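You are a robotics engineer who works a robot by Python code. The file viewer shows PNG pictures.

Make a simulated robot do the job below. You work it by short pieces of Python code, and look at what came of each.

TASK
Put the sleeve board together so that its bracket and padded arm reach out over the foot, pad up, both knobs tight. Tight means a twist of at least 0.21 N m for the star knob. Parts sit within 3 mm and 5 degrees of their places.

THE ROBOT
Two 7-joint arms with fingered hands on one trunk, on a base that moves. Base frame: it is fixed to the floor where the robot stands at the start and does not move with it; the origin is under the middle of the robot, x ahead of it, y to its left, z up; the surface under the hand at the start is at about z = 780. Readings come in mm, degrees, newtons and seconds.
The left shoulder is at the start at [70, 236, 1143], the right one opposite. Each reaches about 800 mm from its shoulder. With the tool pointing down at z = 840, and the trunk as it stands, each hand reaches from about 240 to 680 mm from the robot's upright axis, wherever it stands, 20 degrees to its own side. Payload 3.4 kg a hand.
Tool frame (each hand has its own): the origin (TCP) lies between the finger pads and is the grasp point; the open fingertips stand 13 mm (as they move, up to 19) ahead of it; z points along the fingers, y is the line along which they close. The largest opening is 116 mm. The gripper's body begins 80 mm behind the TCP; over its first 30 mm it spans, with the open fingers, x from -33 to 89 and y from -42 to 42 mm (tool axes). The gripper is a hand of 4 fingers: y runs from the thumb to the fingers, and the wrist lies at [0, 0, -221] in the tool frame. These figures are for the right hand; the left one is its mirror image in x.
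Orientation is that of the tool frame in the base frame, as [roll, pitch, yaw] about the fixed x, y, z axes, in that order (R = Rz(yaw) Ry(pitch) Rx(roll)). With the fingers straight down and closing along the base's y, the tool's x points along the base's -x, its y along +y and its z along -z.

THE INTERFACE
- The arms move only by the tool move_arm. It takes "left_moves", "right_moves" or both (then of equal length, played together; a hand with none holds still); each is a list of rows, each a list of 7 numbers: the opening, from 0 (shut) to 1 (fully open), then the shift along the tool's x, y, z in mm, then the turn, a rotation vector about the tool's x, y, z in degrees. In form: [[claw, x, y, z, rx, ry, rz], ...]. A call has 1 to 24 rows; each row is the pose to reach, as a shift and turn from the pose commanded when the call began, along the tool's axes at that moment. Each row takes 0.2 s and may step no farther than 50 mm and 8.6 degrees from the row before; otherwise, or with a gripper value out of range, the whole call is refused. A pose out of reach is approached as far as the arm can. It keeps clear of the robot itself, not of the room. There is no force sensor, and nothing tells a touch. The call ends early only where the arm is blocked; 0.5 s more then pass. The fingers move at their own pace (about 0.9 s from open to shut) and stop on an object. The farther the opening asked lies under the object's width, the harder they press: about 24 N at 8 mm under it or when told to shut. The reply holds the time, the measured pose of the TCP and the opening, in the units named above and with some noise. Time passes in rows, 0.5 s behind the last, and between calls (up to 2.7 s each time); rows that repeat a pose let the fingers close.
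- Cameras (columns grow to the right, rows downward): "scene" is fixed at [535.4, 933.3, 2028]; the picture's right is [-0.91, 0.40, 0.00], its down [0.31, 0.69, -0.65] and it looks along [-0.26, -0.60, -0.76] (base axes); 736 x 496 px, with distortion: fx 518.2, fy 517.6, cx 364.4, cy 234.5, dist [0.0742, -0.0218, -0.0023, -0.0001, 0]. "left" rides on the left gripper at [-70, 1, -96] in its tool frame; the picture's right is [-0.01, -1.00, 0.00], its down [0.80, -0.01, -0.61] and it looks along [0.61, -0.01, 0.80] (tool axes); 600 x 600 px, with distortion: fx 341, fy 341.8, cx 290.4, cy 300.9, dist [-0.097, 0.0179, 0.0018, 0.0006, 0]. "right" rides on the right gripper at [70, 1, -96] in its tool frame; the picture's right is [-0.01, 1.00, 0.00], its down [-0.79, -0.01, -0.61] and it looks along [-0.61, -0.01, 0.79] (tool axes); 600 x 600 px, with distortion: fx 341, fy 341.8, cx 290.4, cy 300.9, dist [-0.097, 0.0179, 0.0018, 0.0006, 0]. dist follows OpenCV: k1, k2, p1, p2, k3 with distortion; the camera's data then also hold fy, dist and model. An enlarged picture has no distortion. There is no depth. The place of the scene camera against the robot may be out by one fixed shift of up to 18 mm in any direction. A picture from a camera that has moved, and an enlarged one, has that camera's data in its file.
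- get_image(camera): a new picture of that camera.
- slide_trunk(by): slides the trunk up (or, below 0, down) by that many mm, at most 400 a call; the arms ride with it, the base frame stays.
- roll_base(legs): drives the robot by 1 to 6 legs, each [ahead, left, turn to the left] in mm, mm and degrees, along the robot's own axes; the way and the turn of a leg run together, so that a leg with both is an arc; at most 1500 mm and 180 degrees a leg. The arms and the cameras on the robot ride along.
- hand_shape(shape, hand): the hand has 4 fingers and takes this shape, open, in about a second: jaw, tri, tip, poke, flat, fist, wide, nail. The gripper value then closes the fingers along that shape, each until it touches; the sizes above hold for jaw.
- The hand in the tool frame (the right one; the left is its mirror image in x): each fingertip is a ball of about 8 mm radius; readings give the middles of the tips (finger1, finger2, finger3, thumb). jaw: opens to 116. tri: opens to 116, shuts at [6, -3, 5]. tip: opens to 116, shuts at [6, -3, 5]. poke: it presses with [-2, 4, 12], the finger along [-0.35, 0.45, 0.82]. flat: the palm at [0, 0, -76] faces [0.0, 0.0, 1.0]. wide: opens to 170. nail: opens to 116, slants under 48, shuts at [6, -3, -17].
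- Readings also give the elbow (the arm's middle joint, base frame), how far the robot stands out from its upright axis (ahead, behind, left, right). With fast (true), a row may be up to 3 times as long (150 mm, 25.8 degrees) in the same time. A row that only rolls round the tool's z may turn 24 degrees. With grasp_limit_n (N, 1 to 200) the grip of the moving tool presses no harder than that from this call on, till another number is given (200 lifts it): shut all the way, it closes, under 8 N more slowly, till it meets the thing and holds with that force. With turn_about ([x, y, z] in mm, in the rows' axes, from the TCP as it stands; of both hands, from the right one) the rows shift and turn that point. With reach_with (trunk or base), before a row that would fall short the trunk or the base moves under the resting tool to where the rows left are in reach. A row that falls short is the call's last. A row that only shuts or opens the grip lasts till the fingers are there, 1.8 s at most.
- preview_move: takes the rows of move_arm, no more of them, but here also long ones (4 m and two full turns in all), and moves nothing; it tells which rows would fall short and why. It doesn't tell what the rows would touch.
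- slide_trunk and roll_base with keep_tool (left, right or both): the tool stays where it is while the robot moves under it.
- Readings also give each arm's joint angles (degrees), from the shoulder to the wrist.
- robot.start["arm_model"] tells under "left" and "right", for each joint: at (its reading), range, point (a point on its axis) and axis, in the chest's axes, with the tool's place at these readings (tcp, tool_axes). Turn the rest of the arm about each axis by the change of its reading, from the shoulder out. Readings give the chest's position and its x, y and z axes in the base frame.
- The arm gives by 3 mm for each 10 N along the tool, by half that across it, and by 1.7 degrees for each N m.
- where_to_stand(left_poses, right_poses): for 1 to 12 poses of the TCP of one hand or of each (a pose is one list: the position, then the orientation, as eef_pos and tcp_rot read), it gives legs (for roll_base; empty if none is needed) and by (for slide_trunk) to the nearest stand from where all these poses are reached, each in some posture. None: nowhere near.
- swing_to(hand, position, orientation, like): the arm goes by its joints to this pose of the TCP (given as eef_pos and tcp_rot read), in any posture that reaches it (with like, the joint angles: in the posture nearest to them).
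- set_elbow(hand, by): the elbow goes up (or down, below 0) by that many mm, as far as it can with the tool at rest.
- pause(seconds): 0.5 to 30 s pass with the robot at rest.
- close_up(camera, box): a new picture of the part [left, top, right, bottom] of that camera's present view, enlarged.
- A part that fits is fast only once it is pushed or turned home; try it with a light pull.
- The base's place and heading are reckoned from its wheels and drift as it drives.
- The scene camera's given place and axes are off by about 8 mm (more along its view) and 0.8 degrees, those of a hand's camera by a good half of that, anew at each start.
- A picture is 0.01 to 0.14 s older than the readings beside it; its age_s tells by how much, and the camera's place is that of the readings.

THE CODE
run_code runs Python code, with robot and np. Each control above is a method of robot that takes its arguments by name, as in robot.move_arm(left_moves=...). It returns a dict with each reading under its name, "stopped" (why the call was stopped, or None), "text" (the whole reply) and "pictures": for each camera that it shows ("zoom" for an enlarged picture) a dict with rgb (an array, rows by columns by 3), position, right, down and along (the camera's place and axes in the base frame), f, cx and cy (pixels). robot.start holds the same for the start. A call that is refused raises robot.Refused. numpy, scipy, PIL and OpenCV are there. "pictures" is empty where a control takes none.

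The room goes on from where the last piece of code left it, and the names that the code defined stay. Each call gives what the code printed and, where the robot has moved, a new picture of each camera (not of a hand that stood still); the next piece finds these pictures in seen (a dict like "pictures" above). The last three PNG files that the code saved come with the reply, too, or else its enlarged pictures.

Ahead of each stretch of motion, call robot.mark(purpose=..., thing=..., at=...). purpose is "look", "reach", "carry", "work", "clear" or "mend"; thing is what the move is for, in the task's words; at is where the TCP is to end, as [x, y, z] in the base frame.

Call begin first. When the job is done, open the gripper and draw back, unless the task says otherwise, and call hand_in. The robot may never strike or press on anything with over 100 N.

Request:
begin()

```text
The code runs in /workdir/runs/start0.
time: 0.0
left_eef_pos: [502.1, 243.3, 1096.1]
left_tcp_rot: [-180.0, -0.2, -180.0]
left_opening: 115.9
left_shape: jaw
left_fingertips: [[-19.3, 66.5, 4.8], [19.4, 66.3, 5.3], [18.8, -66.8, 4.9], [-18.4, -65.6, 5.2]]
left_joint angles: [99.4, 44.6, -71.6, 85.6, -84.8, 115.3, -46.7]
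left_elbow: [282.0, 409.3, 1188.4]
right_eef_pos: [504.7, -144.8, 1069.4]
right_tcp_rot: [180.0, -0.1, 180.0]
right_opening: 115.9
right_shape: jaw
right_fingertips: [[19.3, 65.9, 5.6], [-19.5, 65.5, 5.2], [-19.0, -67.2, 4.3], [19.0, -66.6, 4.8]]
right_joint angles: [96.0, 31.9, -71.7, 84.8, -86.7, 111.8, 144.3]
right_elbow: [314.1, -358.9, 1177.9]
trunk travel left (down, up): [-650.0, 290.0]
robot x, y, heading: [2.1, 0.6, -0.1]
stands out: [598.0, 263.0, 482.0, 431.0]
chest position: [4.1, 1.1, 1142.7]
chest axes: [[1.0, 0.0, -0.0032], [0.0, 1.0, -0.0003], [0.0032, 0.0003, 1.0]]
at 0 s; pictures: scene, right, left
```

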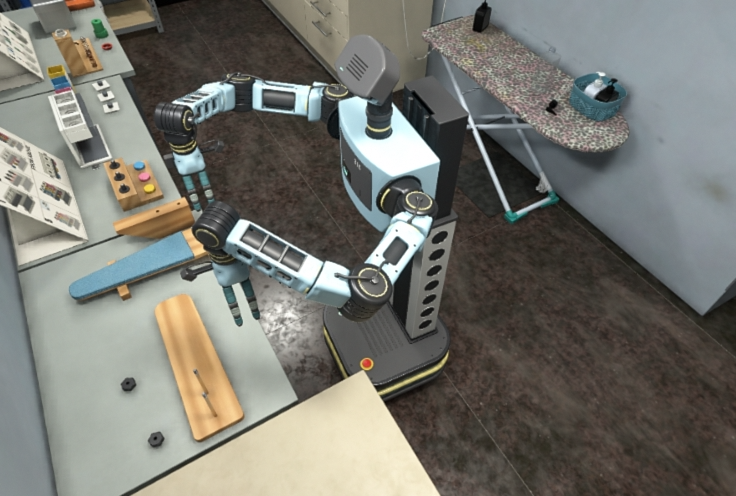

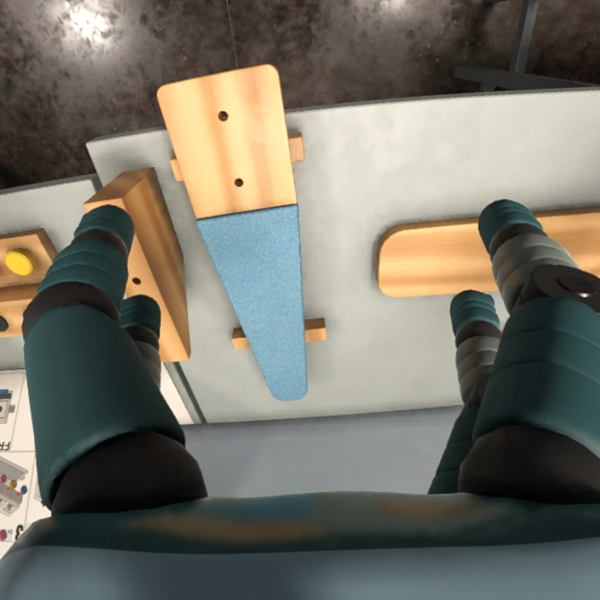

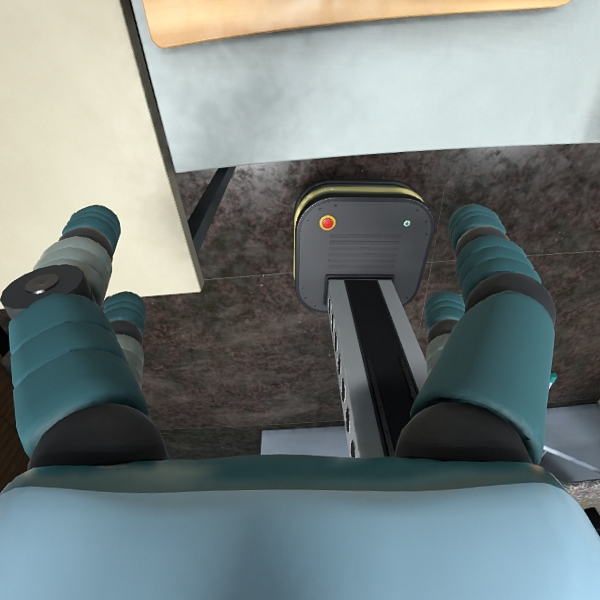

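```python
import cv2, json
from PIL import Image
print(robot.start.keys())
print(robot.start["arm_model"])
for k,v in robot.start["pictures"].items():
    print(k,{a:b for a,b in v.items() if a!='rgb'})
r1=robot.close_up(camera="scene", box=[100,280,280,460])
r2=robot.close_up(camera="scene", box=[60,150,240,330])
r3=robot.close_up(camera="right", box=[60,40,360,420])
for r in (r1,r2,r3):
    print({a:b for a,b in r['pictures']['zoom'].items() if a!='rgb'}, r['pictures']['zoom']['rgb'].shape)
```

```text
dict_keys(['stopped', 'text', 'time', 'left_eef_pos', 'left_tcp_rot', 'left_opening', 'left_shape', 'left_fingertips', 'left_joint angles', 'left_elbow', 'right_eef_pos', 'right_tcp_rot', 'right_opening', 'right_shape', 'right_fingertips', 'right_joint angles', 'right_elbow', 'trunk travel left (down, up)', 'robot x, y, heading', 'stands out', 'chest position', 'chest axes', 'pictures', 'arm_model'])
{'left': {'at': [99.4, 44.58, -71.59, 85.57, -84.78, 115.26, -46.75], 'range': [[-66.0, 170.0], [-23.0, 147.0], [-147.0, 147.0], [2.0, 144.0], [-164.0, 164.0], [-115.0, 115.0], [-172.0, 172.0]], 'point': [[66.3, 168.8, 0.4], [66.3, 235.7, 0.4], [123.9, 293.3, 10.1], [275.7, 408.3, 45.0], [358.2, 369.7, 89.2], [493.7, 241.8, 178.0], [494.0, 241.8, 123.0]], 'axis': [[0.0, -1.0, -0.0003], [-0.1666, -0.0003, 0.986], [-0.7023, -0.7019, -0.1189], [0.3766, -0.2246, -0.8987], [-0.6566, 0.6197, -0.43], [0.685, 0.7285, 0.0038], [-0.0053, -0.0003, 1.0]], 'slides': [False, False, False, False, False, False, False], 'tcp': [494.9, 241.8, -43.4], 'tool_axes': [[-1.0, -0.0003, -0.0053], [-0.0003, 1.0, 0.0003], [0.0053, 0.0003, -1.0]]}, 'right': {'at': [95.96, 31.94, -71.65, 84.82, -86.71, 111.75, 144.33], 'range': [[-66.0, 170.0], [-23.0, 147.0], [-147.0, 147.0], [2.0, 144.0], [-164.0, 164.0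], [-115.0, 115.0], [-172.0, 172.0]], 'point': [[66.3, -169.6, 0.3], [66.3, -236.5, 0.2], [135.5, -279.9, 7.7], [310.4, -358.1, 35.6], [385.7, -302.0, 73.5], [497.1, -146.4, 150.6], [497.4, -146.4, 95.6]], 'axis': [[0.0, -1.0, -0.0003], [0.1071, 0.0003, -0.9943], [0.8437, -0.5291, 0.0907], [-0.2672, -0.2674, 0.9258], [0.5399, 0.7543, 0.3737], [-0.8122, 0.5833, -0.004], [0.0052, 0.0004, -1.0]], 'slides': [False, False, False, False, False, False, False], 'tcp': [498.3, -146.3, -70.8], 'tool_axes': [[-1.0, 0.0003, -0.0052], [0.0003, 1.0, 0.0004], [0.0052, 0.0004, -1.0]]}}
scene {'position': array([ 535.4,  933.3, 2028. ]), 'right': array([-0.9148,  0.404 ,  0.    ]), 'down': array([ 0.3064,  0.6938, -0.6517]), 'along': array([-0.2633, -0.5962, -0.7585]), 'f': 518.2, 'cx': 364.4, 'cy': 234.5, 'fy': 517.6, 'dist': array([ 0.0742, -0.0218, -0.0023, -0.0001,  0.    ]), 'model': 'radial', 'age_s': 0.125}
right {'position': array([ 436. , -144.1, 1165.7]), 'right': array([1.01e-02, 1.00e+00, 1.00e-04]), 'down': array([ 0.7953, -0.0081,  0.6062]), 'along': array([ 0.6061, -0.006 , -0.7953]), 'f': 341.0, 'cx': 290.4, 'cy': 300.9, 'fy': 341.8, 'dist': array([-0.097 ,  0.0179,  0.0018,  0.0006,  0.    ]), 'model': 'radial', 'age_s': 0.056}
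left {'position': array([ 573.3,  243.8, 1191.5]), 'right': array([ 8.6e-03, -1.0e+00, -5.0e-04]), 'down': array([-0.794 , -0.0072,  0.6079]), 'along': array([-0.6079, -0.0049, -0.7941]), 'f': 341.0, 'cx': 290.4, 'cy': 300.9, 'fy': 341.8, 'dist': array([-0.097 ,  0.0179,  0.0018,  0.0006,  0.    ]), 'model': 'radial', 'age_s': 0.039}
{'position': array([ 535.4,  933.3, 2028. ]), 'right': array([-0.9148,  0.404 ,  0.    ]), 'down': array([ 0.3064,  0.6938, -0.6517]), 'along': array([-0.2633, -0.5962, -0.7585]), 'f': 1452.5, 'cx': 848.9, 'cy': -126.5, 'age_s': 0.125} (499, 736, 3)
{'position': array([ 535.4,  933.3, 2028. ]), 'right': array([-0.9148,  0.404 ,  0.    ]), 'down': array([ 0.3064,  0.6938, -0.6517]), 'along': array([-0.2633, -0.5962, -0.7585]), 'f': 1444.4, 'cx': 955.1, 'cy': 233.9, 'age_s': 0.125} (499, 736, 3)
{'position': array([ 436. , -144.1, 1165.7]), 'right': array([1.01e-02, 1.00e+00, 1.00e-04]), 'down': array([ 0.7953, -0.0081,  0.6062]), 'along': array([ 0.6061, -0.006 , -0.7953]), 'f': 492.9, 'cx': 431.4, 'cy': 418.8, 'age_s': 0.056} (600, 600, 3)
at 0 s; pictures: 002_zoom.png, 003_zoom.png, 004_zoom.png
```

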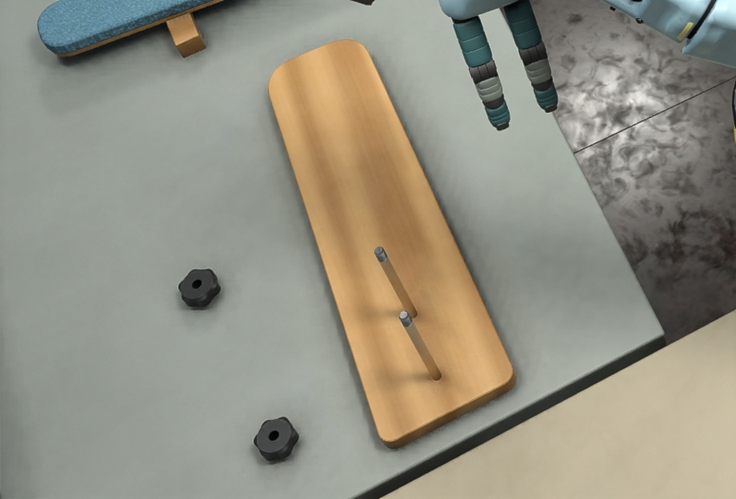

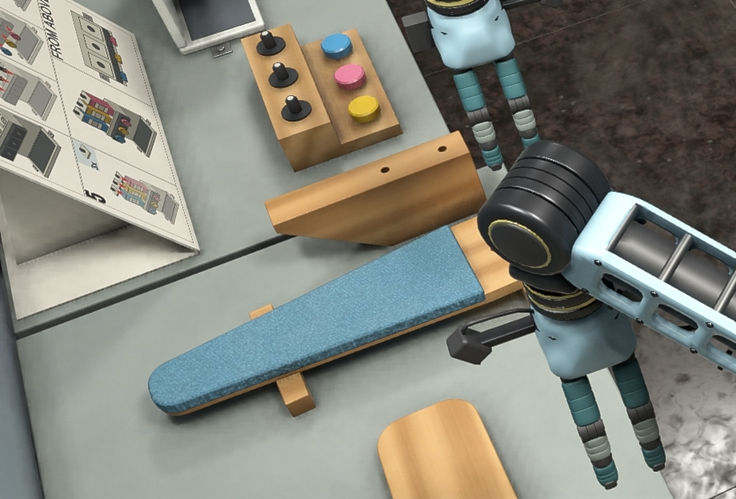

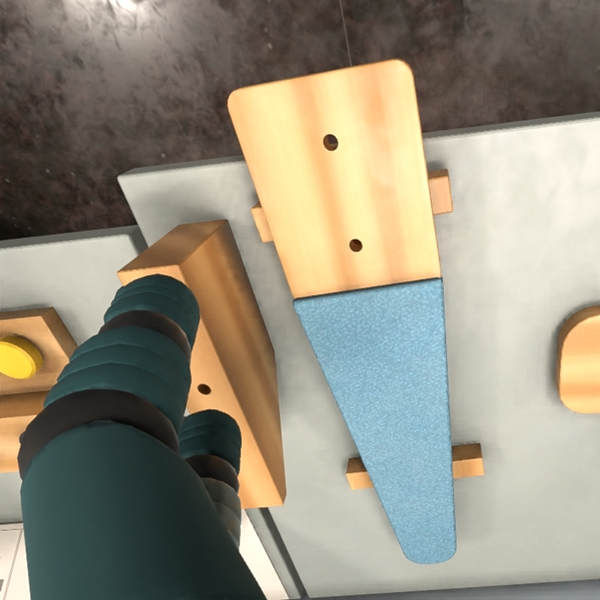

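```python
from scipy.spatial.transform import Rotation as Rot
np.set_printoptions(precision=1, suppress=True, linewidth=160)
def ray(c,u,v):
    f=c['f']; fy=c.get('fy',f)
    if c.get('dist') is not None:
        K=np.array([[f,0,c['cx']],[0,fy,c['cy']],[0,0,1.]])
        p=cv2.undistortPointsIter(np.array([[[u,v]]],float),K,np.array(c['dist'],float),None,None,(3,100,1e-9))[0,0]
    else:
        p=np.array([(u-c['cx'])/f,(v-c['cy'])/fy])
    d=np.array(c['right'])*p[0]+np.array(c['down'])*p[1]+np.array(c['along'])
    return np.array(c['position'],float), d/np.linalg.norm(d)
def onz(c,u,v,z):
    o,d=ray(c,u,v); return o+d*(z-o[2])/d[2]
def proj(c,P):
    P=np.array(P,float)-c['position']
    x=P@c['right']/(P@c['along']); y=P@c['down']/(P@c['along'])
    if c.get('dist') is not None:
        k1,k2,p1,p2,k3=c['dist']; r2=x*x+y*y; s=1+k1*r2+k2*r2*r2+k3*r2**3
        x,y=x*s+2*p1*x*y+p2*(r2+2*x*x), y*s+p1*(r2+2*y*y)+2*p2*x*y
    return np.array([c['f']*x+c['cx'], c.get('fy',c['f'])*y+c['cy']])
def tri(*rays):
    A=np.zeros((3,3)); b=np.zeros(3)
    for o,d in rays:
        M=np.eye(3)-np.outer(d,d); A+=M; b+=M@o
    P=np.linalg.solve(A,b)
    return P,[round(float(np.linalg.norm(np.cross(P-o,d))),1) for o,d in rays]
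def zoom(cam,box):
    return robot.close_up(camera=cam, box=box)['pictures']['zoom']
S0=robot.start['pictures']
Zs={}
Zs['foot']=zoom('scene',[150,355,273,445])
Zs['knobs']=zoom('scene',[85,368,208,451])
Zs['br']=zoom('scene',[100,185,223,268])
```

```text
at 0 s; pictures: 005_zoom.png, 006_zoom.png, 007_zoom.png
```

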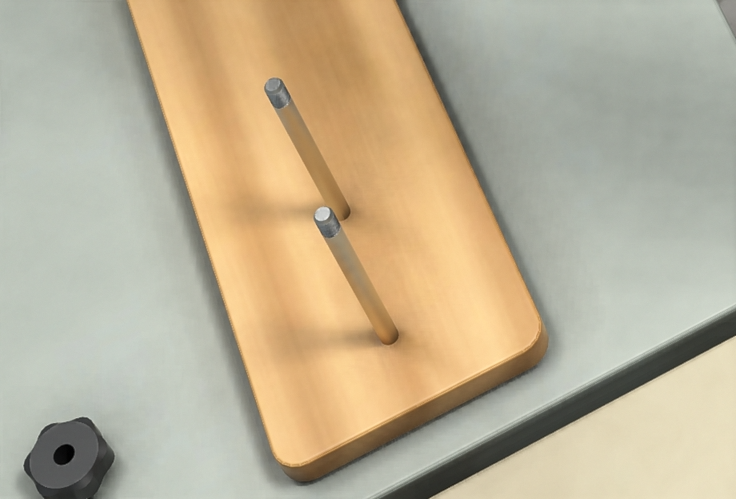

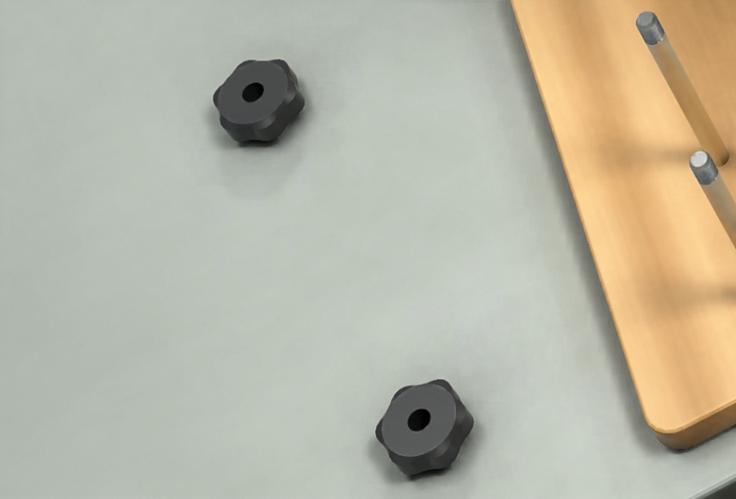

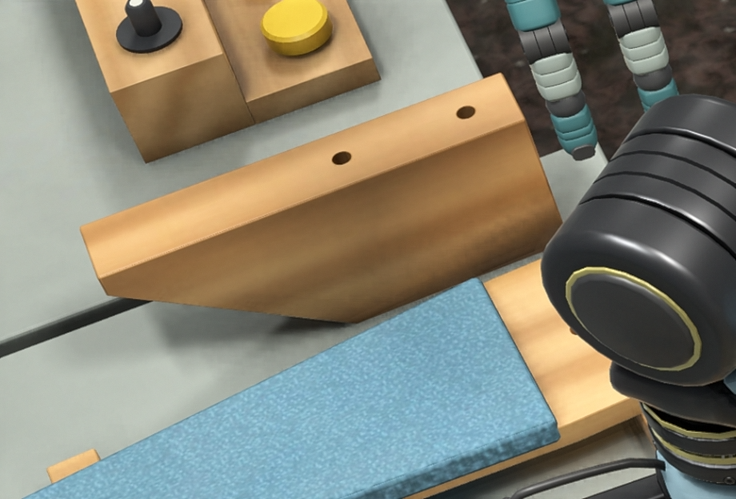

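```python
sc=S0['scene']; rc=S0['right']; lc=S0['left']
z2=r2['pictures']['zoom']; z3=r3['pictures']['zoom']; z1=r1['pictures']['zoom']
for n,(u,v) in {'b1 base':(341,213),'b2 base':(388,336),'foot c1':(290,466),'foot c2':(540,338)}.items():
    print(n,onz(Zs['foot'],u,v,798))
for n,(u,v),(ub,vb) in (('b1',(274,85),(341,213)),('b2',(323,214),(388,336))):
    B=onz(Zs['foot'],ub,vb,798)
    print(n,tri(ray(Zs['foot'],u,v),(B,np.array([0,0,1.]))))
for n,(u,v) in {'k1':(252,92),'k2':(419,420)}.items():
    print(n,onz(Zs['knobs'],u,v,800))
print('bracket hole',tri(ray(Zs['br'],341.5,158),ray(z3,204.5,389)))
print('bracket corner',tri(ray(Zs['br'],501,73),ray(z3,118,272)))
print('bracket corner2',tri(ray(Zs['br'],524,120),ray(z3,180,264)))
print('bracket tip low',tri(ray(Zs['br'],107,295),ray(z3,284,503)))
print('pad corner',tri(ray(Zs['br'],477,279),ray(z3,295,300)))
print('pad corner',tri(ray(Zs['br'],557,426),ray(z3,441,280)))
print('rest',tri(ray(z2,289,404),ray(z3,483,457)))
for z in (820,830,840):
  print(z,'arm holes',onz(z3,331,142.5,z),onz(z3,356,245,z))
for z in (870,880,890):
  print(z,'br holes',onz(Zs['br'],341.5,158,z),onz(Zs['br'],466,112,z))
print('table corner',onz(rc,87,142,780),onz(lc,176,172,780),onz(sc,298,400,780))
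print('foot', onz(lc,158,45,798), onz(rc,381,293,798),onz(rc,380,232,798))
```

```text
b1 base [669.8 281.4 798. ]
b2 base [663.7 344.8 798. ]
foot c1 [714.3 383.  798. ]
foot c2 [604.  372.1 798. ]
b1 (array([669.4, 281.4, 922. ]), [0.4, 0.4])
b2 (array([663.3, 344.7, 921.9]), [0.4, 0.4])
k1 [840.6 175.7 800. ]
k2 [799.8 341.  800. ]
bracket hole (array([ 666.7, -339.6,  834.4]), [10.9, 10.9])
bracket corner (array([ 575.8, -381.3,  821.5]), [13.6, 13.6])
bracket corner2 (array([ 568.5, -327.6,  834.2]), [15.5, 15.5])
bracket tip low (array([ 793.1, -294.5,  837.3]), [5.5, 5.5])
pad corner (array([ 614. , -263.5,  796.1]), [16.7, 16.7])
pad corner (array([ 594.5, -143.5,  807.1]), [16.4, 16.4])
rest (array([ 811.2, -100.7,  772.9]), [20.4, 20.4])
820 arm holes [ 484.2 -206.6  820. ] [ 547.  -197.6  820. ]
830 arm holes [ 482.8 -204.8  830. ] [ 543.8 -196.   830. ]
840 arm holes [ 481.4 -203.   840. ] [ 540.6 -194.5  840. ]
870 br holes [ 669.1 -314.9  870. ] [ 605.2 -322.   870. ]
880 br holes [ 667.9 -304.1  880. ] [ 604.6 -311.2  880. ]
890 br holes [ 666.8 -293.3  890. ] [ 604.  -300.3  890. ]
table corner [ 508.7 -367.9  780. ] [452.3 380.8 780. ] [471.4 381.3 780. ]
foot [582.5 372.3 798. ] [704.1 -25.3 798. ] [614.7 -39.6 798. ]
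at 0 s; pictures: none, as the robot has not moved
```

```python
import time
r=robot.get_image(camera='right'); print(r.keys()); print(r['text'])
P=[]
for i in range(6):
    c=robot.get_image(camera='right')['pictures']['right']
    P.append(np.r_[c['position'],1000*np.array(c['along']),1000*np.array(c['right'])])
P=np.array(P);print(P)
for z in (0,40):
    print('R bar',onz(rc,455,72,z),onz(rc,600,88,z),'R leg',onz(rc,520,70,z),onz(rc,528,0,z))
    print('L leg',onz(lc,228,170,z),onz(lc,193,258,z))
for z in (100,200,300):
    print('base',z,onz(lc,360,182,z),onz(lc,293,250,z),onz(lc,433,250,z))
print('estop',tri(ray(lc,327,223),ray(sc,367,364)))
print('cream', onz(lc,202,292,780),onz(sc,365,371,780),tri(ray(lc,202,292),ray(sc,365,371)))
za=zoom('left',[130,130,450,330]); zb=zoom('right',[400,0,600,120]); zc=zoom('scene',[220,260,460,440])
```

```text
dict_keys(['stopped', 'text', 'taken', 'pictures'])
taken
[[ 436.  -144.1 1165.7  606.1   -6.  -795.3   10.1 1000.     0.1]
 [ 436.  -144.1 1165.7  606.1   -6.  -795.3   10.1 1000.     0.1]
 [ 436.  -144.1 1165.7  606.1   -6.  -795.3   10.1 1000.     0.1]
 [ 436.  -144.1 1165.7  606.1   -6.  -795.3   10.1 1000.     0.1]
 [ 436.  -144.1 1165.7  606.1   -6.  -795.3   10.1 1000.     0.1]
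 [ 436.  -144.1 1165.7  606.1   -6.  -795.3   10.1 1000.     0.1]]
R bar [473.1 345.1   0. ] [492.2 826.6   0. ] R leg [458.3 545.4   0. ] [288.3 511.    0. ]
L leg [227.7 457.   -0. ] [-123.6  633.1    0. ]
R bar [471.9 328.3  40. ] [490.3 793.3  40. ] R leg [457.5 521.7  40. ] [293.4 488.5  40. ]
L leg [239.3 449.9  40. ] [-100.2  620.1   40. ]
base 100 [222.   16.9 100. ] [-30.2 229.7 100. ] [ -21.6 -285.5  100. ]
base 200 [254.2  37.7 200. ] [ 25.1 231.  200. ] [  32.9 -237.   200. ]
base 300 [286.3  58.5 300. ] [ 80.4 232.3 300. ] [  87.4 -188.5  300. ]
estop (array([172.6, 140.4, 301. ]), [4.7, 4.7])
cream [274.  374.1 780. ] [288.7 378.5 780. ] (array([283.8, 375.5, 784. ]), [6.8, 6.8])
at 0 s; pictures: 015_zoom.png, 016_zoom.png, 017_zoom.png
```

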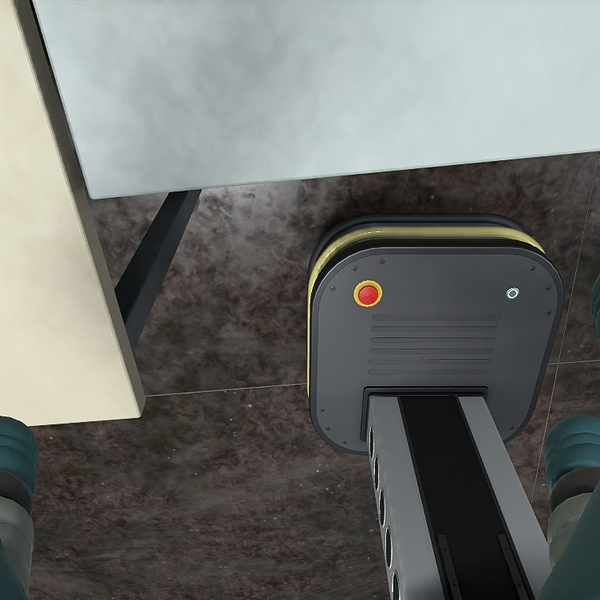

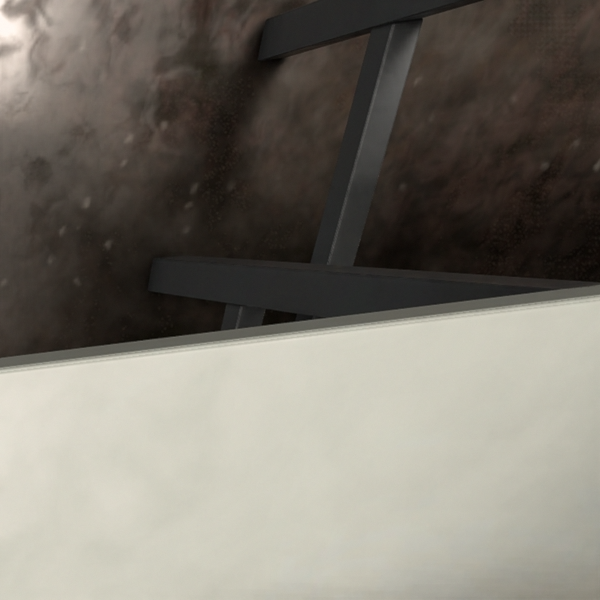

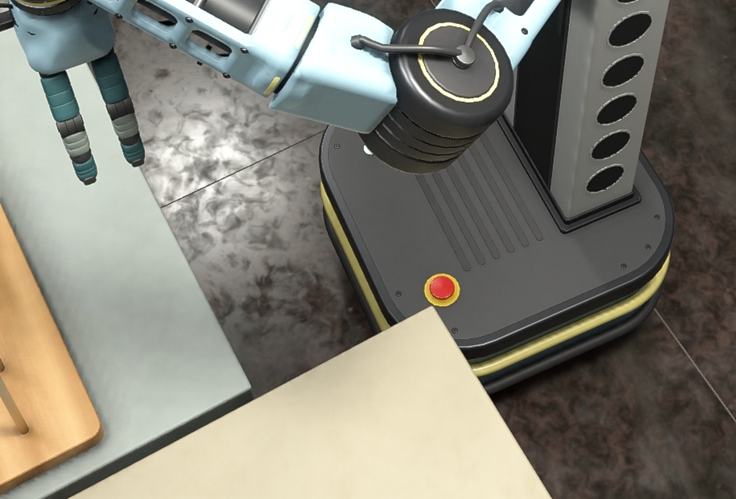

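```python
from scipy.optimize import least_squares
AM=robot.start['arm_model']
def fk(side,q):
    m=AM[side]; R=np.eye(3); t=np.zeros(3); el=None
    for i in range(7):
        a=np.array(m['axis'][i]);a=a/np.linalg.norm(a); p=np.array(m['point'][i])
        Ri=Rot.from_rotvec(a*np.radians(q[i]-m['at'][i])).as_matrix()
        if i==3: el=R@p+t
        t=R@(p-Ri@p)+t; R=R@Ri
    return R@np.array(m['tcp'])+t, R@np.array(m['tool_axes']).T, el
def Rdown(az):
    a=np.radians(az); x=np.array([np.cos(a),np.sin(a),0]); z=np.array([0,0,-1.])
    return np.c_[x,np.cross(z,x),z]
def Rz(d): return Rot.from_euler('z',d,degrees=True).as_matrix()
def ik(side,P,R,base,zc=1143,q0=None):
    Rb=Rz(base[2]); Pc=Rb.T@(np.array(P,float)-np.array([base[0],base[1],zc])); Rc=Rb.T@R
    rg=np.array(AM[side]['range']); best=None
    for j7 in ((-120,0,120) if q0 is None else (None,)):
        q=np.array(AM[side]['at'] if q0 is None else q0,float); 
        if j7 is not None: q[6]=j7; q[5]=90; q[0]=70
        q=np.clip(q,rg[:,0]+1,rg[:,1]-1)
        def f(q):
            p,r,_=fk(side,q)
            u=(q-rg.mean(1))/(rg[:,1]-rg[:,0])*2
            return np.r_[p-Pc,300*Rot.from_matrix(r@Rc.T).as_rotvec(),1.0*u**4]
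        s=least_squares(f,q,bounds=(rg[:,0],rg[:,1]))
        if best is None or s.cost<best.cost: best=s
    return best.x, round(float(np.linalg.norm(best.fun[:6])),1), Rb@fk(side,best.x)[2]+np.array([base[0],base[1],zc])
for base in ((230,60,25),(220,70,30),(250,50,20)):
  for zc in (1143,1220):
    print(base,zc)
    for n,P,az in (('br pick',(655,-300,860),6),('br up',(655,-300,1010),6),('arm pick',(625,-185,815),8),('br hi',(648,265,1020),-84.5),('br lo',(648,265,870),-84.5),('arm hi',(655,200,960),-84.5)):
        print('  ',n,*ik('right',P,Rdown(az),base,zc))
def eul(R): return [float(x) for x in Rot.from_matrix(R).as_euler('xyz',degrees=True)]
print(robot.where_to_stand(right_poses=[list(P)+eul(Rdown(az)) for P,az in (((655,-300,860),6),((625,-185,815),8),((648,265,1020),-84.5),((648,265,870),-84.5))])['text'])
```

```text
(230, 60, 25) 1143
   br pick [ 52.5 124.1 -79.9 123.9 -84.5  61.1 -70.7] 0.0 [ 401.7 -388.4 1225.9]
   br up [ 63.5 130.2 -59.3 122.5 -70.7  89.2 -74.3] 0.0 [ 363.  -387.1 1226.3]
   arm pick [  28.3  112.7  -63.4  137.3 -100.5   53.4  -39.4] 0.0 [ 475.7 -375.7 1221.3]
   br hi [ 114.5   10.2 -103.9   80.1  -64.5   85.8   85.5] 0.0 [ 627.3  -39.  1251.3]
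   br lo [  91.4   11.5 -101.1   82.7  -87.    79.5   90.2] 0.0 [ 649.4  -35.  1145.3]
   arm hi [ 107.3   25.1 -103.4   98.1  -75.    82.2   89.6] 0.0 [ 654.5 -103.  1215. ]
(230, 60, 25) 1220
   br pick [ 26.8 116.  -73.9 118.3 -86.7  41.2 -66.1] 0.0 [ 466.3 -375.3 1308.6]
   br up [ 64.4 128.2 -73.8 125.3 -79.7  77.7 -72.8] 0.0 [ 370.4 -391.4 1290.8]
   arm pick [   2.5  102.4  -50.9  128.4 -113.5   45.3  -31. ] 0.0 [ 519.7 -365.9 1257.9]
   br hi [ 103.1   11.5 -102.5   83.5  -75.9   82.    89. ] 0.0 [ 644.1  -37.7 1276.9]
   br lo [ 79.2  10.  -99.6  77.5 -98.   76.7  88.8] 0.0 [ 641.9  -30.8 1164.9]
   arm hi [  94.4   25.3 -102.    98.1  -87.2   79.5   91.6] 0.0 [ 663.4  -99.9 1235.2]
(220, 70, 30) 1143
   br pick [ 54.  130.7 -85.5 121.7 -81.5  58.4 -76.5] 0.0 [ 399.8 -360.3 1236.7]
   br up [ 71.8 135.5 -66.3 120.2 -73.5  92.7 -78.2] 0.0 [ 358.4 -366.1 1208.8]
   arm pick [ 37.6 120.1 -76.8 137.  -98.7  49.6 -44.8] 0.0 [ 465.7 -350.8 1236.4]
   br hi [ 115.4   20.3 -104.9   87.9  -65.9   85.9   88.1] 0.0 [ 640.7  -39.6 1251.5]
   br lo [  91.8   21.7 -101.4   90.3  -88.2   79.4   92.7] 0.0 [ 662.3  -34.4 1146.6]
   arm hi [ 107.5   35.2 -103.6  104.4  -76.8   83.5   91.2] 0.0 [ 662.6 -103.4 1209.5]
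(220, 70, 30) 1220
   br pick [ 26.4 121.  -80.8 116.1 -78.9  35.1 -73.8] 0.0 [ 478.6 -341.4 1326.4]
   br up [ 71.  134.9 -80.1 123.  -80.9  79.8 -77.6] 0.0 [ 362.  -367.8 1280.7]
   arm pick [  10.1  108.9  -64.8  128.  -111.6   36.9  -32.1] 0.0 [ 529.8 -332.8 1285.3]
   br hi [ 103.7   21.7 -103.2   91.1  -77.2   82.    91.5] 0.0 [ 657.   -37.6 1277.2]
   br lo [ 79.4  20.2 -99.5  85.4 -98.9  76.3  91.5] 0.0 [ 655.9  -30.  1167.6]
   arm hi [  94.    35.5 -101.5  104.4  -89.    80.4   92.9] 0.0 [ 670.4 -100.2 1231.7]
(250, 50, 20) 1143
   br pick [ 47.6 119.  -72.8 127.4 -86.7  62.  -65.3] 0.0 [ 409.4 -412.4 1222.5]
   br up [ 56.2 126.4 -51.5 125.9 -68.6  86.8 -70.5] 0.0 [ 369.6 -406.7 1237.8]
   arm pick [  10.   107.9  -42.7  138.9 -102.7   56.   -33.5] 0.0 [ 492.8 -396.7 1211.3]
   br hi [ 113.5    0.4 -101.8   73.7  -64.    86.4   84.4] 0.0 [ 622.   -38.6 1248.1]
   br lo [  90.2    1.5 -100.    76.3  -87.2   80.5   89.1] 0.0 [ 643.5  -35.8 1140.4]
   arm hi [ 107.4   15.2 -102.8   93.3  -73.3   81.3   89.4] 0.0 [ 653.3 -102.5 1219.1]
(250, 50, 20) 1220
   br pick [ 22.6 111.8 -65.4 121.6 -92.6  45.2 -59.7] 0.0 [ 465.4 -403.8 1296.3]
   br up [ 57.4 123.4 -66.3 128.8 -79.   76.1 -68.3] 0.0 [ 380.  -412.8 1298.8]
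   arm pick [   3.4   93.2  -46.3  129.8 -118.    56.3  -31. ] 0.0 [ 505.9 -400.4 1216.1]
   br hi [ 102.1    1.5 -100.9   77.2  -75.6   82.7   88. ] 0.0 [ 638.9  -38.  1273.1]
   br lo [ 77.8   0.  -98.7  71.  -98.8  78.   87.3] 0.0 [ 634.   -31.9 1158.9]
   arm hi [  94.7   15.3 -102.1   93.3  -85.9   79.    91.5] 0.0 [ 663.1  -99.6 1237.2]
legs: [[225.0, 75.0, 0.0], [0.0, 0.0, 30.0]]
by: 0.0
at 0 s; pictures: scene
```

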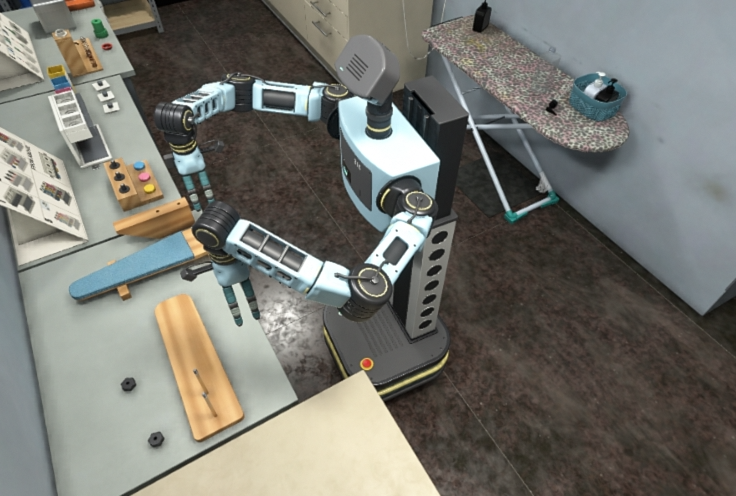

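```python
def zat(cam,u,v,w=100):
    W,H=(736,496) if cam=='scene' else (600,600)
    h=w*H/W if cam=='scene' else w
    l=min(max(u-w/2,0),W-w); t=min(max(v-h/2,0),H-h)
    z=zoom(cam,[int(round(l)),int(round(t)),int(round(l+w)),int(round(t+h))]); z['cam']=cam; return z
def repix(c1,uv,c2):
    o,d=ray(c1,*uv); return proj(c2,o+d*500)
def hole(z,uv,R=45,frac=0.55,ch=0):
    im=cv2.GaussianBlur(z['rgb'][...,ch].astype(np.float32),(0,0),0.8)
    u,v=int(uv[0]),int(uv[1]); l,t=max(u-R,0),max(v-R,0)
    s=im[t:v+R,l:u+R]; k=4
    s=cv2.resize(s,None,fx=k,fy=k,interpolation=cv2.INTER_CUBIC)
    bg=np.median(s); lo=np.percentile(s,1); th=lo+(bg-lo)*frac
    cs,_=cv2.findContours((s<th).astype(np.uint8),cv2.RETR_EXTERNAL,cv2.CHAIN_APPROX_NONE)
    cs=[c for c in cs if len(c)>40]
    c=min(cs,key=lambda c:np.linalg.norm(c[:,0].mean(0)-np.array([(u-l)*k,(v-t)*k])))
    (x,y),(a,b),ang=cv2.fitEllipse(cv2.convexHull(c) if False else c)
    return np.array([(x+.5)/k-.5+l,(y+.5)/k-.5+t]),(a/k,b/k,ang)
def crop(z,uv,R=60,k=3,ell=None,marks=()):
    M=np.array([[k,0,-(uv[0]-R)*k],[0,k,-(uv[1]-R)*k]],float)
    o=cv2.warpAffine(z['rgb'],M,(2*R*k,2*R*k),flags=cv2.INTER_CUBIC)
    if ell: cv2.ellipse(o,((R*k,R*k),(ell[0]*k,ell[1]*k),ell[2]),(0,255,0),1)
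    cv2.drawMarker(o,(R*k,R*k),(255,0,0),0,8,1)
    for m in marks: cv2.drawMarker(o,tuple(int(round(x)) for x in (np.array(m)-uv+R)*k),(0,255,255),0,8,1)
    return o
def sheet(ims,name,n=3):
    while len(ims)%n: ims=ims+[np.zeros_like(ims[0])]
    Image.fromarray(np.vstack([np.hstack(ims[i:i+n]) for i in range(0,len(ims),n)])).save(name)
OBS=[]  # (point, camera name, picture, uv, view id)
V={}
V['r0a']=zat('right',231,150); V['r0b']=zat('right',150,320); V['r0c']=zat('right',125,195); V['r0d']=zat('right',280,335,110); V['r0e']=zat('right',250,90,190);V['r0f']=zat('right',400,260)
V['s0br']=Zs['br'];V['s0foot']=Zs['foot'];V['s0k']=Zs['knobs']
for k in ('s0br','s0foot','s0k'): V[k]['cam']='scene'
V['s0rf']=zat('scene',200,190,123); V['s0lf']=zat('scene',240,300,123); V['s0rest']=zat('scene',120,280,123); V['s0fe']=zat('scene',175,310,123)
ims=[]
for n,k,uv,vid in (('a1','r0a',repix(rc,(223,116),V['r0a']),'r0'),('a2','r0a',repix(rc,(238,183),V['r0a']),'r0'),('h2','r0b',repix(rc,(137,281),V['r0b']),'r0'),('h2','s0br',(341,158),'s'),('h1','s0br',(466,112),'s')):
    c,e=hole(V[k],uv,R=50 if vid=='r0' else 22); print(n,c,e); ims.append(crop(V[k],c,50,3,e)); OBS.append((n,V[k]['cam'],V[k],c,vid))
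sheet(ims,'holes.png')
Image.fromarray(V['s0rf']['rgb']).save('a.png');Image.fromarray(V['s0lf']['rgb']).save('b.png')
```

```text
a1 [258.1 105.7] (56.111846923828125, 66.69151306152344, 157.2561492919922)
a2 [354.1 499. ] (48.66255187988281, 53.026283264160156, 137.51271057128906)
h2 [226.2  73.5] (38.94485855102539, 55.642555236816406, 114.65158081054688)
h2 [341.1 157.8] (12.149337768554688, 19.2410831451416, 73.28787994384766)
h1 [465.4 112.1] (12.103626251220703, 19.05230140686035, 75.19061279296875)
at 0 s; pictures: holes.png, a.png, b.png
```

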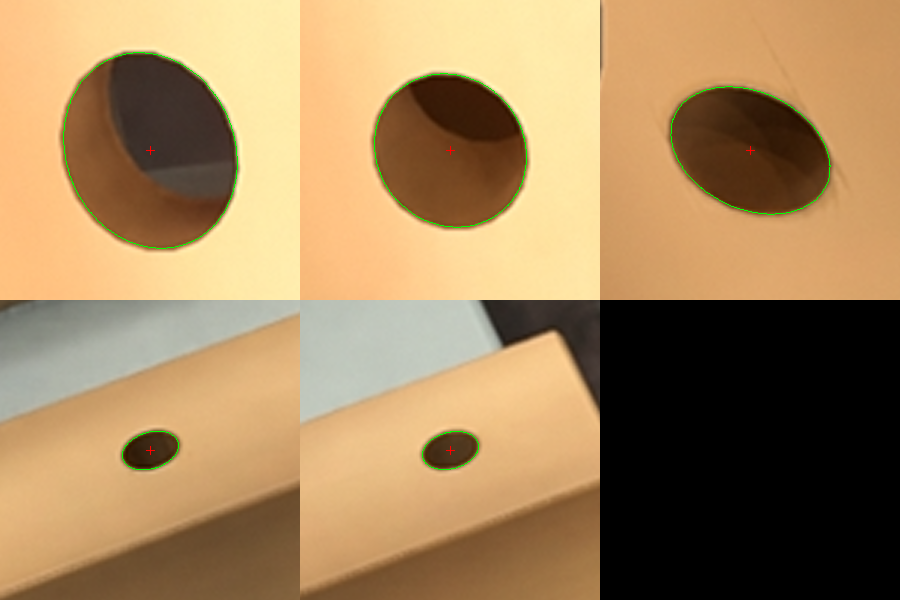

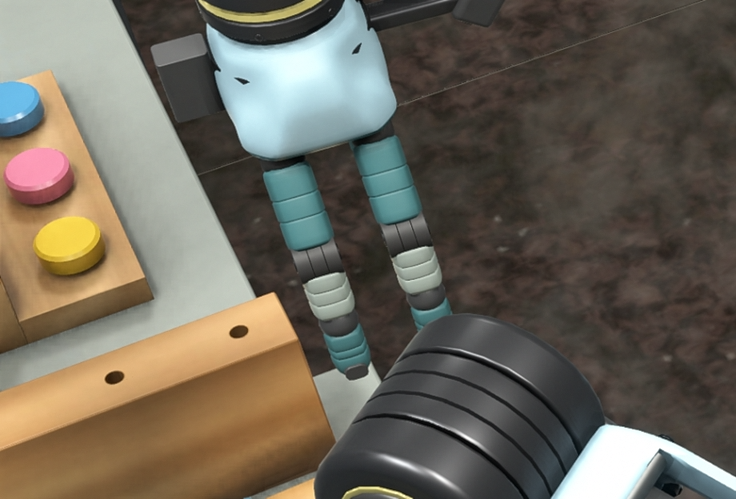

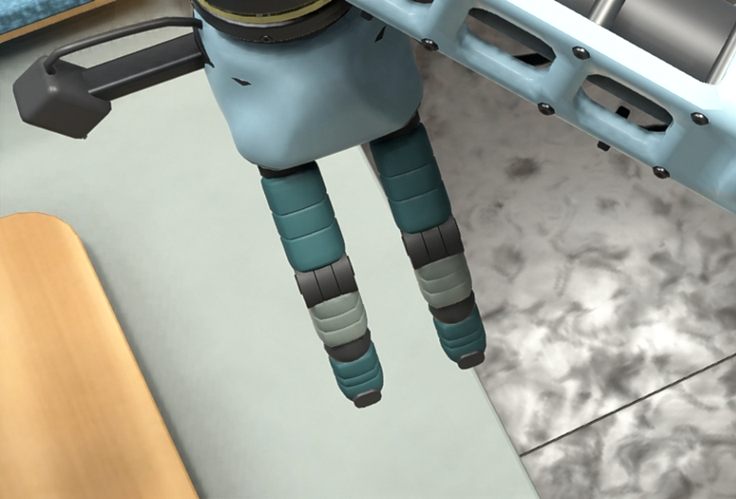

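```python
robot.mark(purpose="reach", thing="bracket", at=[655,-300,860])
r=robot.roll_base(legs=[[222,0,25]]); print(r['text']); last=r
```

```text
time: 2.4
left_eef_pos: [576.9, 473.7, 1096.3]
left_tcp_rot: [-179.9, -0.1, -155.8]
left_opening: 115.9
left_shape: jaw
left_fingertips: [[-19.3, 66.5, 4.8], [19.4, 66.3, 5.3], [18.8, -66.8, 4.9], [-18.4, -65.6, 5.2]]
left_joint angles: [99.4, 44.5, -71.6, 85.4, -84.8, 115.3, -46.9]
left_elbow: [305.6, 534.7, 1188.6]
right_eef_pos: [739.1, 121.1, 1067.3]
right_tcp_rot: [180.0, -0.2, -155.8]
right_opening: 115.9
right_shape: jaw
right_fingertips: [[19.3, 65.9, 5.6], [-19.5, 65.5, 5.2], [-19.0, -67.2, 4.3], [19.0, -66.6, 4.8]]
right_joint angles: [95.9, 31.9, -71.7, 84.7, -86.7, 111.7, 144.3]
right_elbow: [652.5, -150.9, 1179.9]
trunk travel left (down, up): [-650.0, 290.0]
robot x, y, heading: [216.0, 46.6, 24.0]
stands out: [599.0, 263.0, 482.0, 431.0]
chest position: [221.4, 50.1, 1142.7]
chest axes: [[0.9124, 0.4094, -0.004], [-0.4094, 0.9124, -0.0005], [0.0035, 0.0021, 1.0]]
at 2 s; pictures: scene, right, left
```

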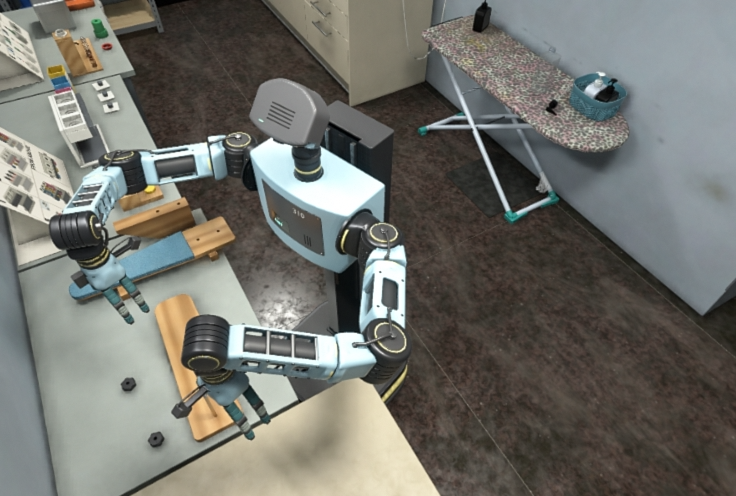

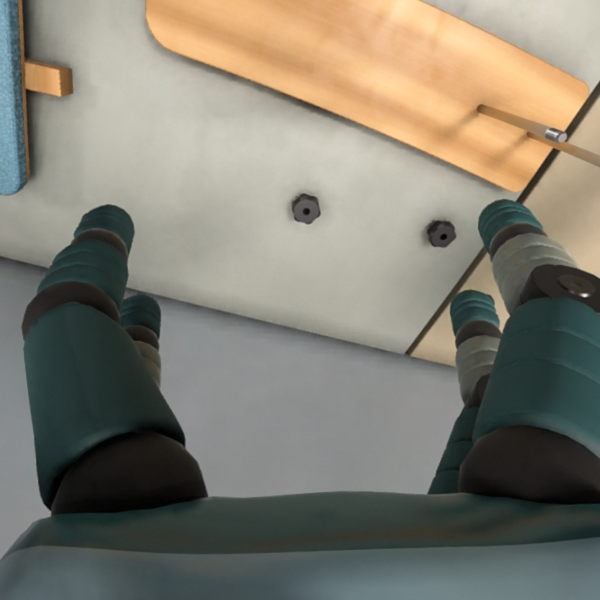

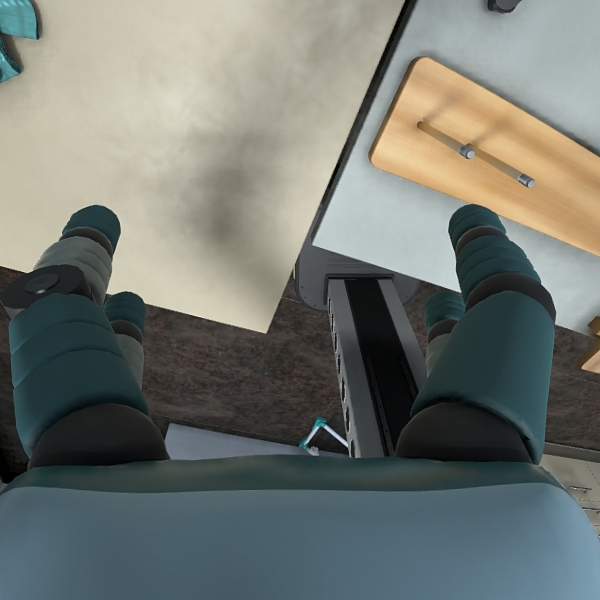

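```python
V['r1k1']=zat('right',306,209);V['r1k2']=zat('right',441,234);V['r1b']=zat('right',520,125,110);V['r1rest']=zat('right',50,80);V['r1fc']=zat('right',540,140,130)
V['l1b']=zat('left',475,150,140);V['l1b1']=zat('left',500,170);V['l1b2']=zat('left',445,140);V['l1k']=zat('left',505,10)
V['s1a']=zat('scene',180,235,123); V['s1rf']=zat('scene',125,290,123)
FULL={'0':S0,'1':seen.copy()}
sheet([V[k]['rgb'] for k in ('r1k1','r1k2','r1b','r1rest')],'a.png',2)
sheet([V[k]['rgb'] for k in ('l1b1','l1b2')],'b.png',2)
sheet([V[k]['rgb'] for k in ('s1a','s1rf')],'c.png',1)
```

```text
at 2 s; pictures: a.png, b.png, c.png
```

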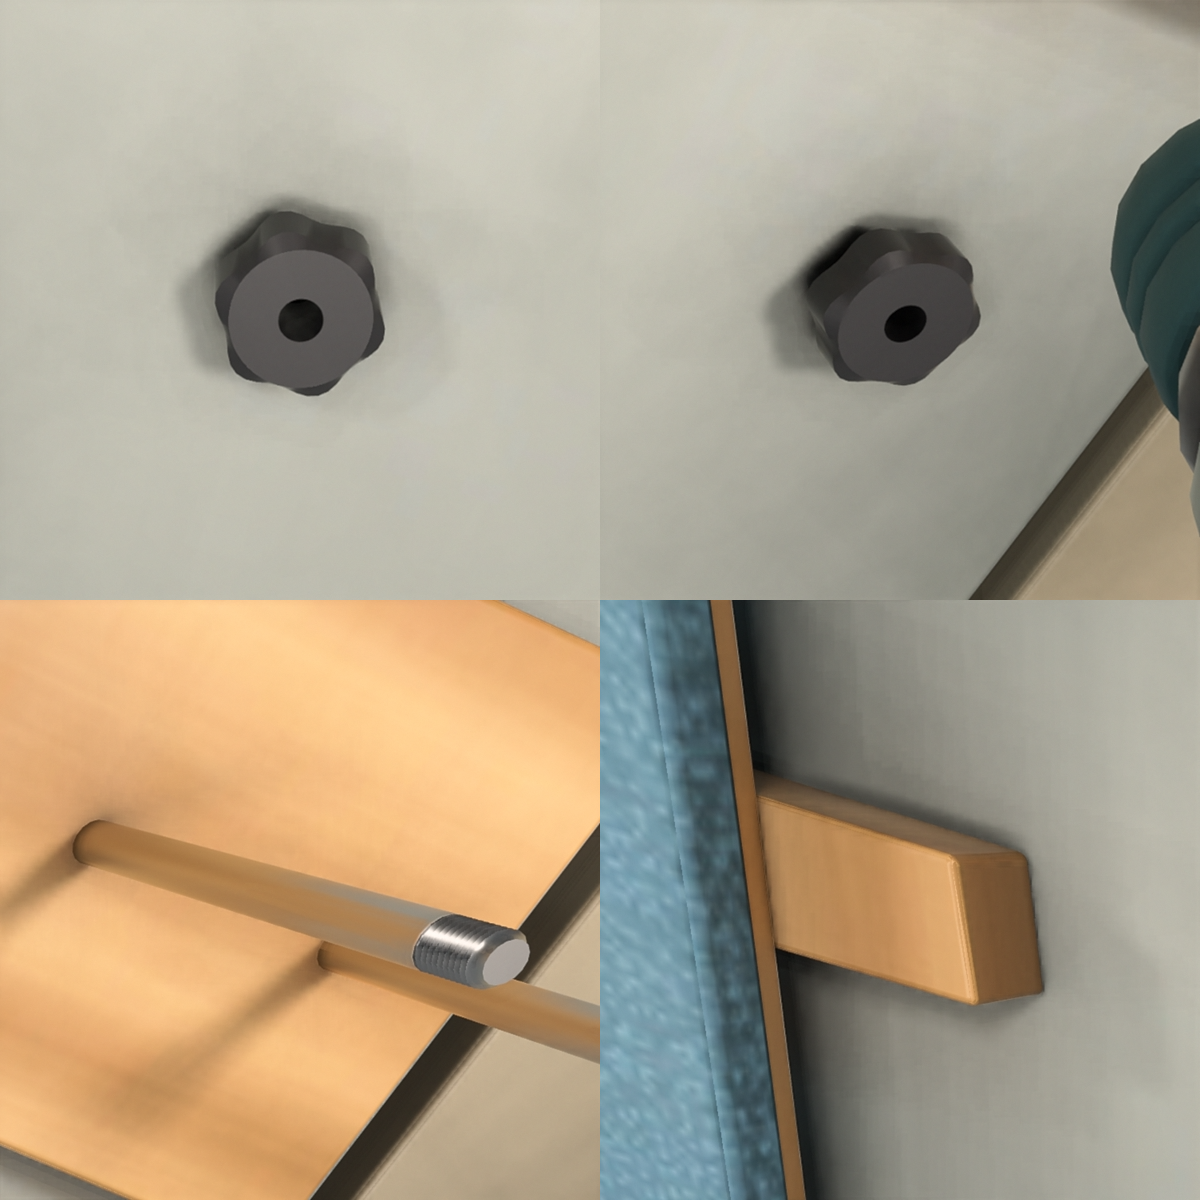

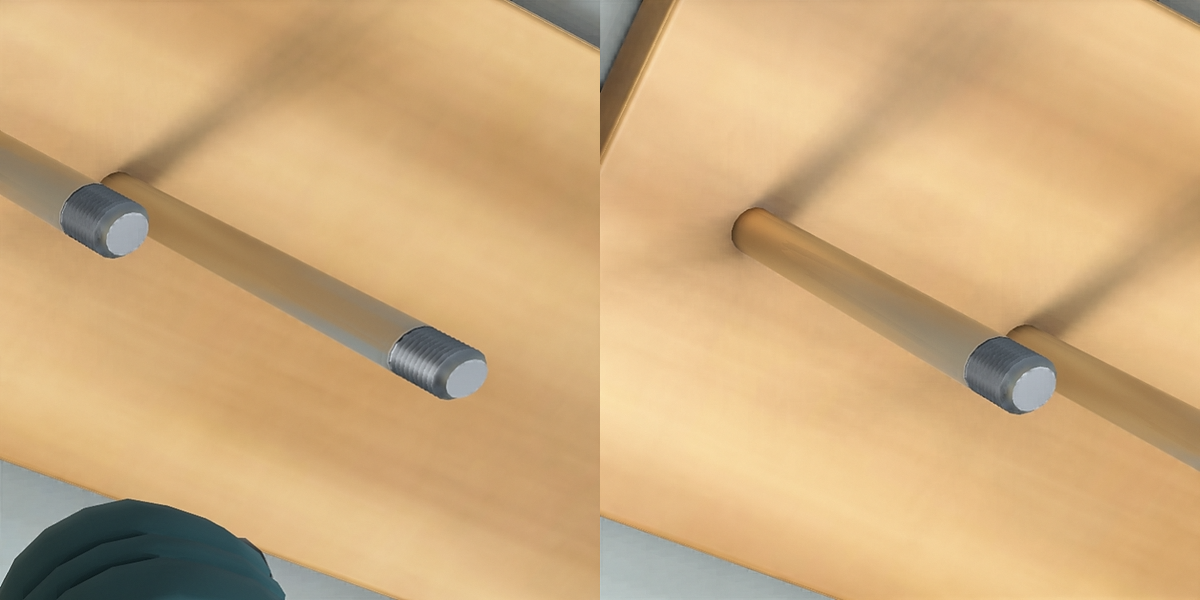

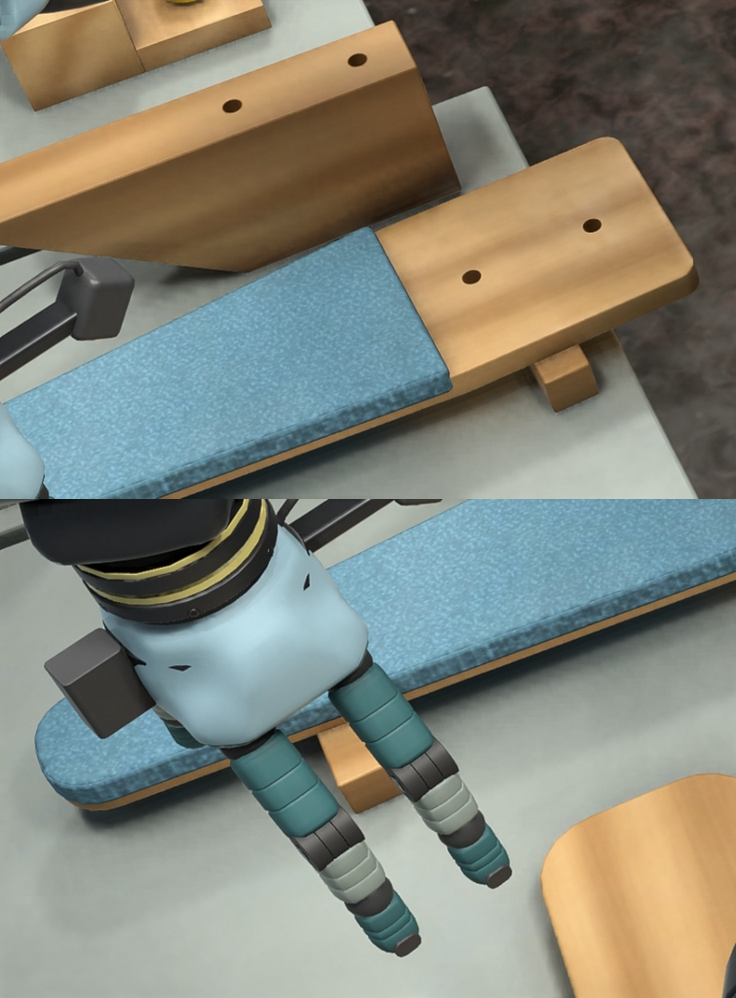

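```python
from scipy.spatial.transform import Slerp
def pose(side,r=None):
    r=r or last
    return np.array(r[side+'_eef_pos'],float), Rot.from_euler('xyz',r[side+'_tcp_rot'],degrees=True).as_matrix()
def azof(R): return np.degrees(np.arctan2(R[1,0],R[0,0]))
CLAW={'left':1.0,'right':1.0}
def plan(side,wps,step=40,rstep=8.0,n=None):
    """wps: (P,R,claw[,step]) in the base frame -> rows"""
    P0,R0=pose(side); rows=[]; Pa,Ra,ca=P0,R0,CLAW[side]
    for w in wps:
        Pb=np.array(w[0],float); Rb=w[1] if w[1] is not None else Ra; cb=w[2] if w[2] is not None else ca
        st=w[3] if len(w)>3 else step
        rv=Rot.from_matrix(Ra.T@Rb).as_rotvec()
        k=n or max(1,int(np.ceil(np.linalg.norm(Pb-Pa)/st)),int(np.ceil(np.degrees(np.linalg.norm(rv))/rstep)))
        for i in range(1,k+1):
            s=i/k; P=Pa+(Pb-Pa)*s; R=Ra@Rot.from_rotvec(rv*s).as_matrix()
            rows.append([float(ca+(cb-ca)*s)]+[float(x) for x in R0.T@(P-P0)]+[float(x) for x in Rot.from_matrix(R0.T@R).as_rotvec(degrees=True)])
        Pa,Ra,ca=Pb,Rb,cb
    return rows
def brief(r,sides):
    print('t',r['time'],'stopped',r['stopped'],'base',r['robot x, y, heading'],'chest',r['chest position'])
    for s in sides:
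        print(s,r[s+'_eef_pos'],r[s+'_tcp_rot'],'az %.2f'%azof(pose(s,r)[1]),'open',r[s+'_opening'],'q',r[s+'_joint angles'],'tips',r[s+'_fingertips'])
    ex=[l for l in r['text'].split('\n') if not any(l.startswith(k) for k in ('time','left_','right_','trunk travel','robot x','stands','chest'))]
    if ex: print(ex)
def run(left=None,right=None,**kw):
    global last
    a={}
    if left is not None and right is not None:
        while len(left)<len(right): left=left+[left[-1]]
        while len(right)<len(left): right=right+[right[-1]]
    if left is not None: a['left_moves']=left
    if right is not None: a['right_moves']=right
    last=robot.move_arm(**a,**kw)
    if left is not None: CLAW['left']=left[-1][0]
    if right is not None: CLAW['right']=right[-1][0]
    brief(last,[s for s,x in (('left',left),('right',right)) if x is not None]); return last
rows=plan('right',[((700,20,1035),Rdown(264),1.0)])
print(robot.preview_move(right_moves=rows)['text'])
run(right=rows)
```

```text
every row is in reach
right fingertips at the last pose, as now bent (base frame): [[630.0, 7.0, 1032.0], [634.0, 44.0, 1032.0], [766.0, 31.0, 1032.0], [762.0, -7.0, 1032.0]]
t 5.1 stopped None base [216.0, 46.6, 24.0] chest [221.4, 47.4, 1143.7]
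right [698.2, 17.2, 1035.4] [180.0, -0.3, -96.2] az -96.20 open 115.9 q [97.9, 57.1, -78.3, 111.8, -79.0, 105.4, 86.9] tips [[19.3, 65.9, 5.6], [-19.5, 65.5, 5.2], [-19.0, -67.2, 4.3], [19.0, -66.6, 4.8]]
["right joints allow a turn about the tool's z of: [80.0, -260.0]"]
at 5 s; pictures: scene, right
```

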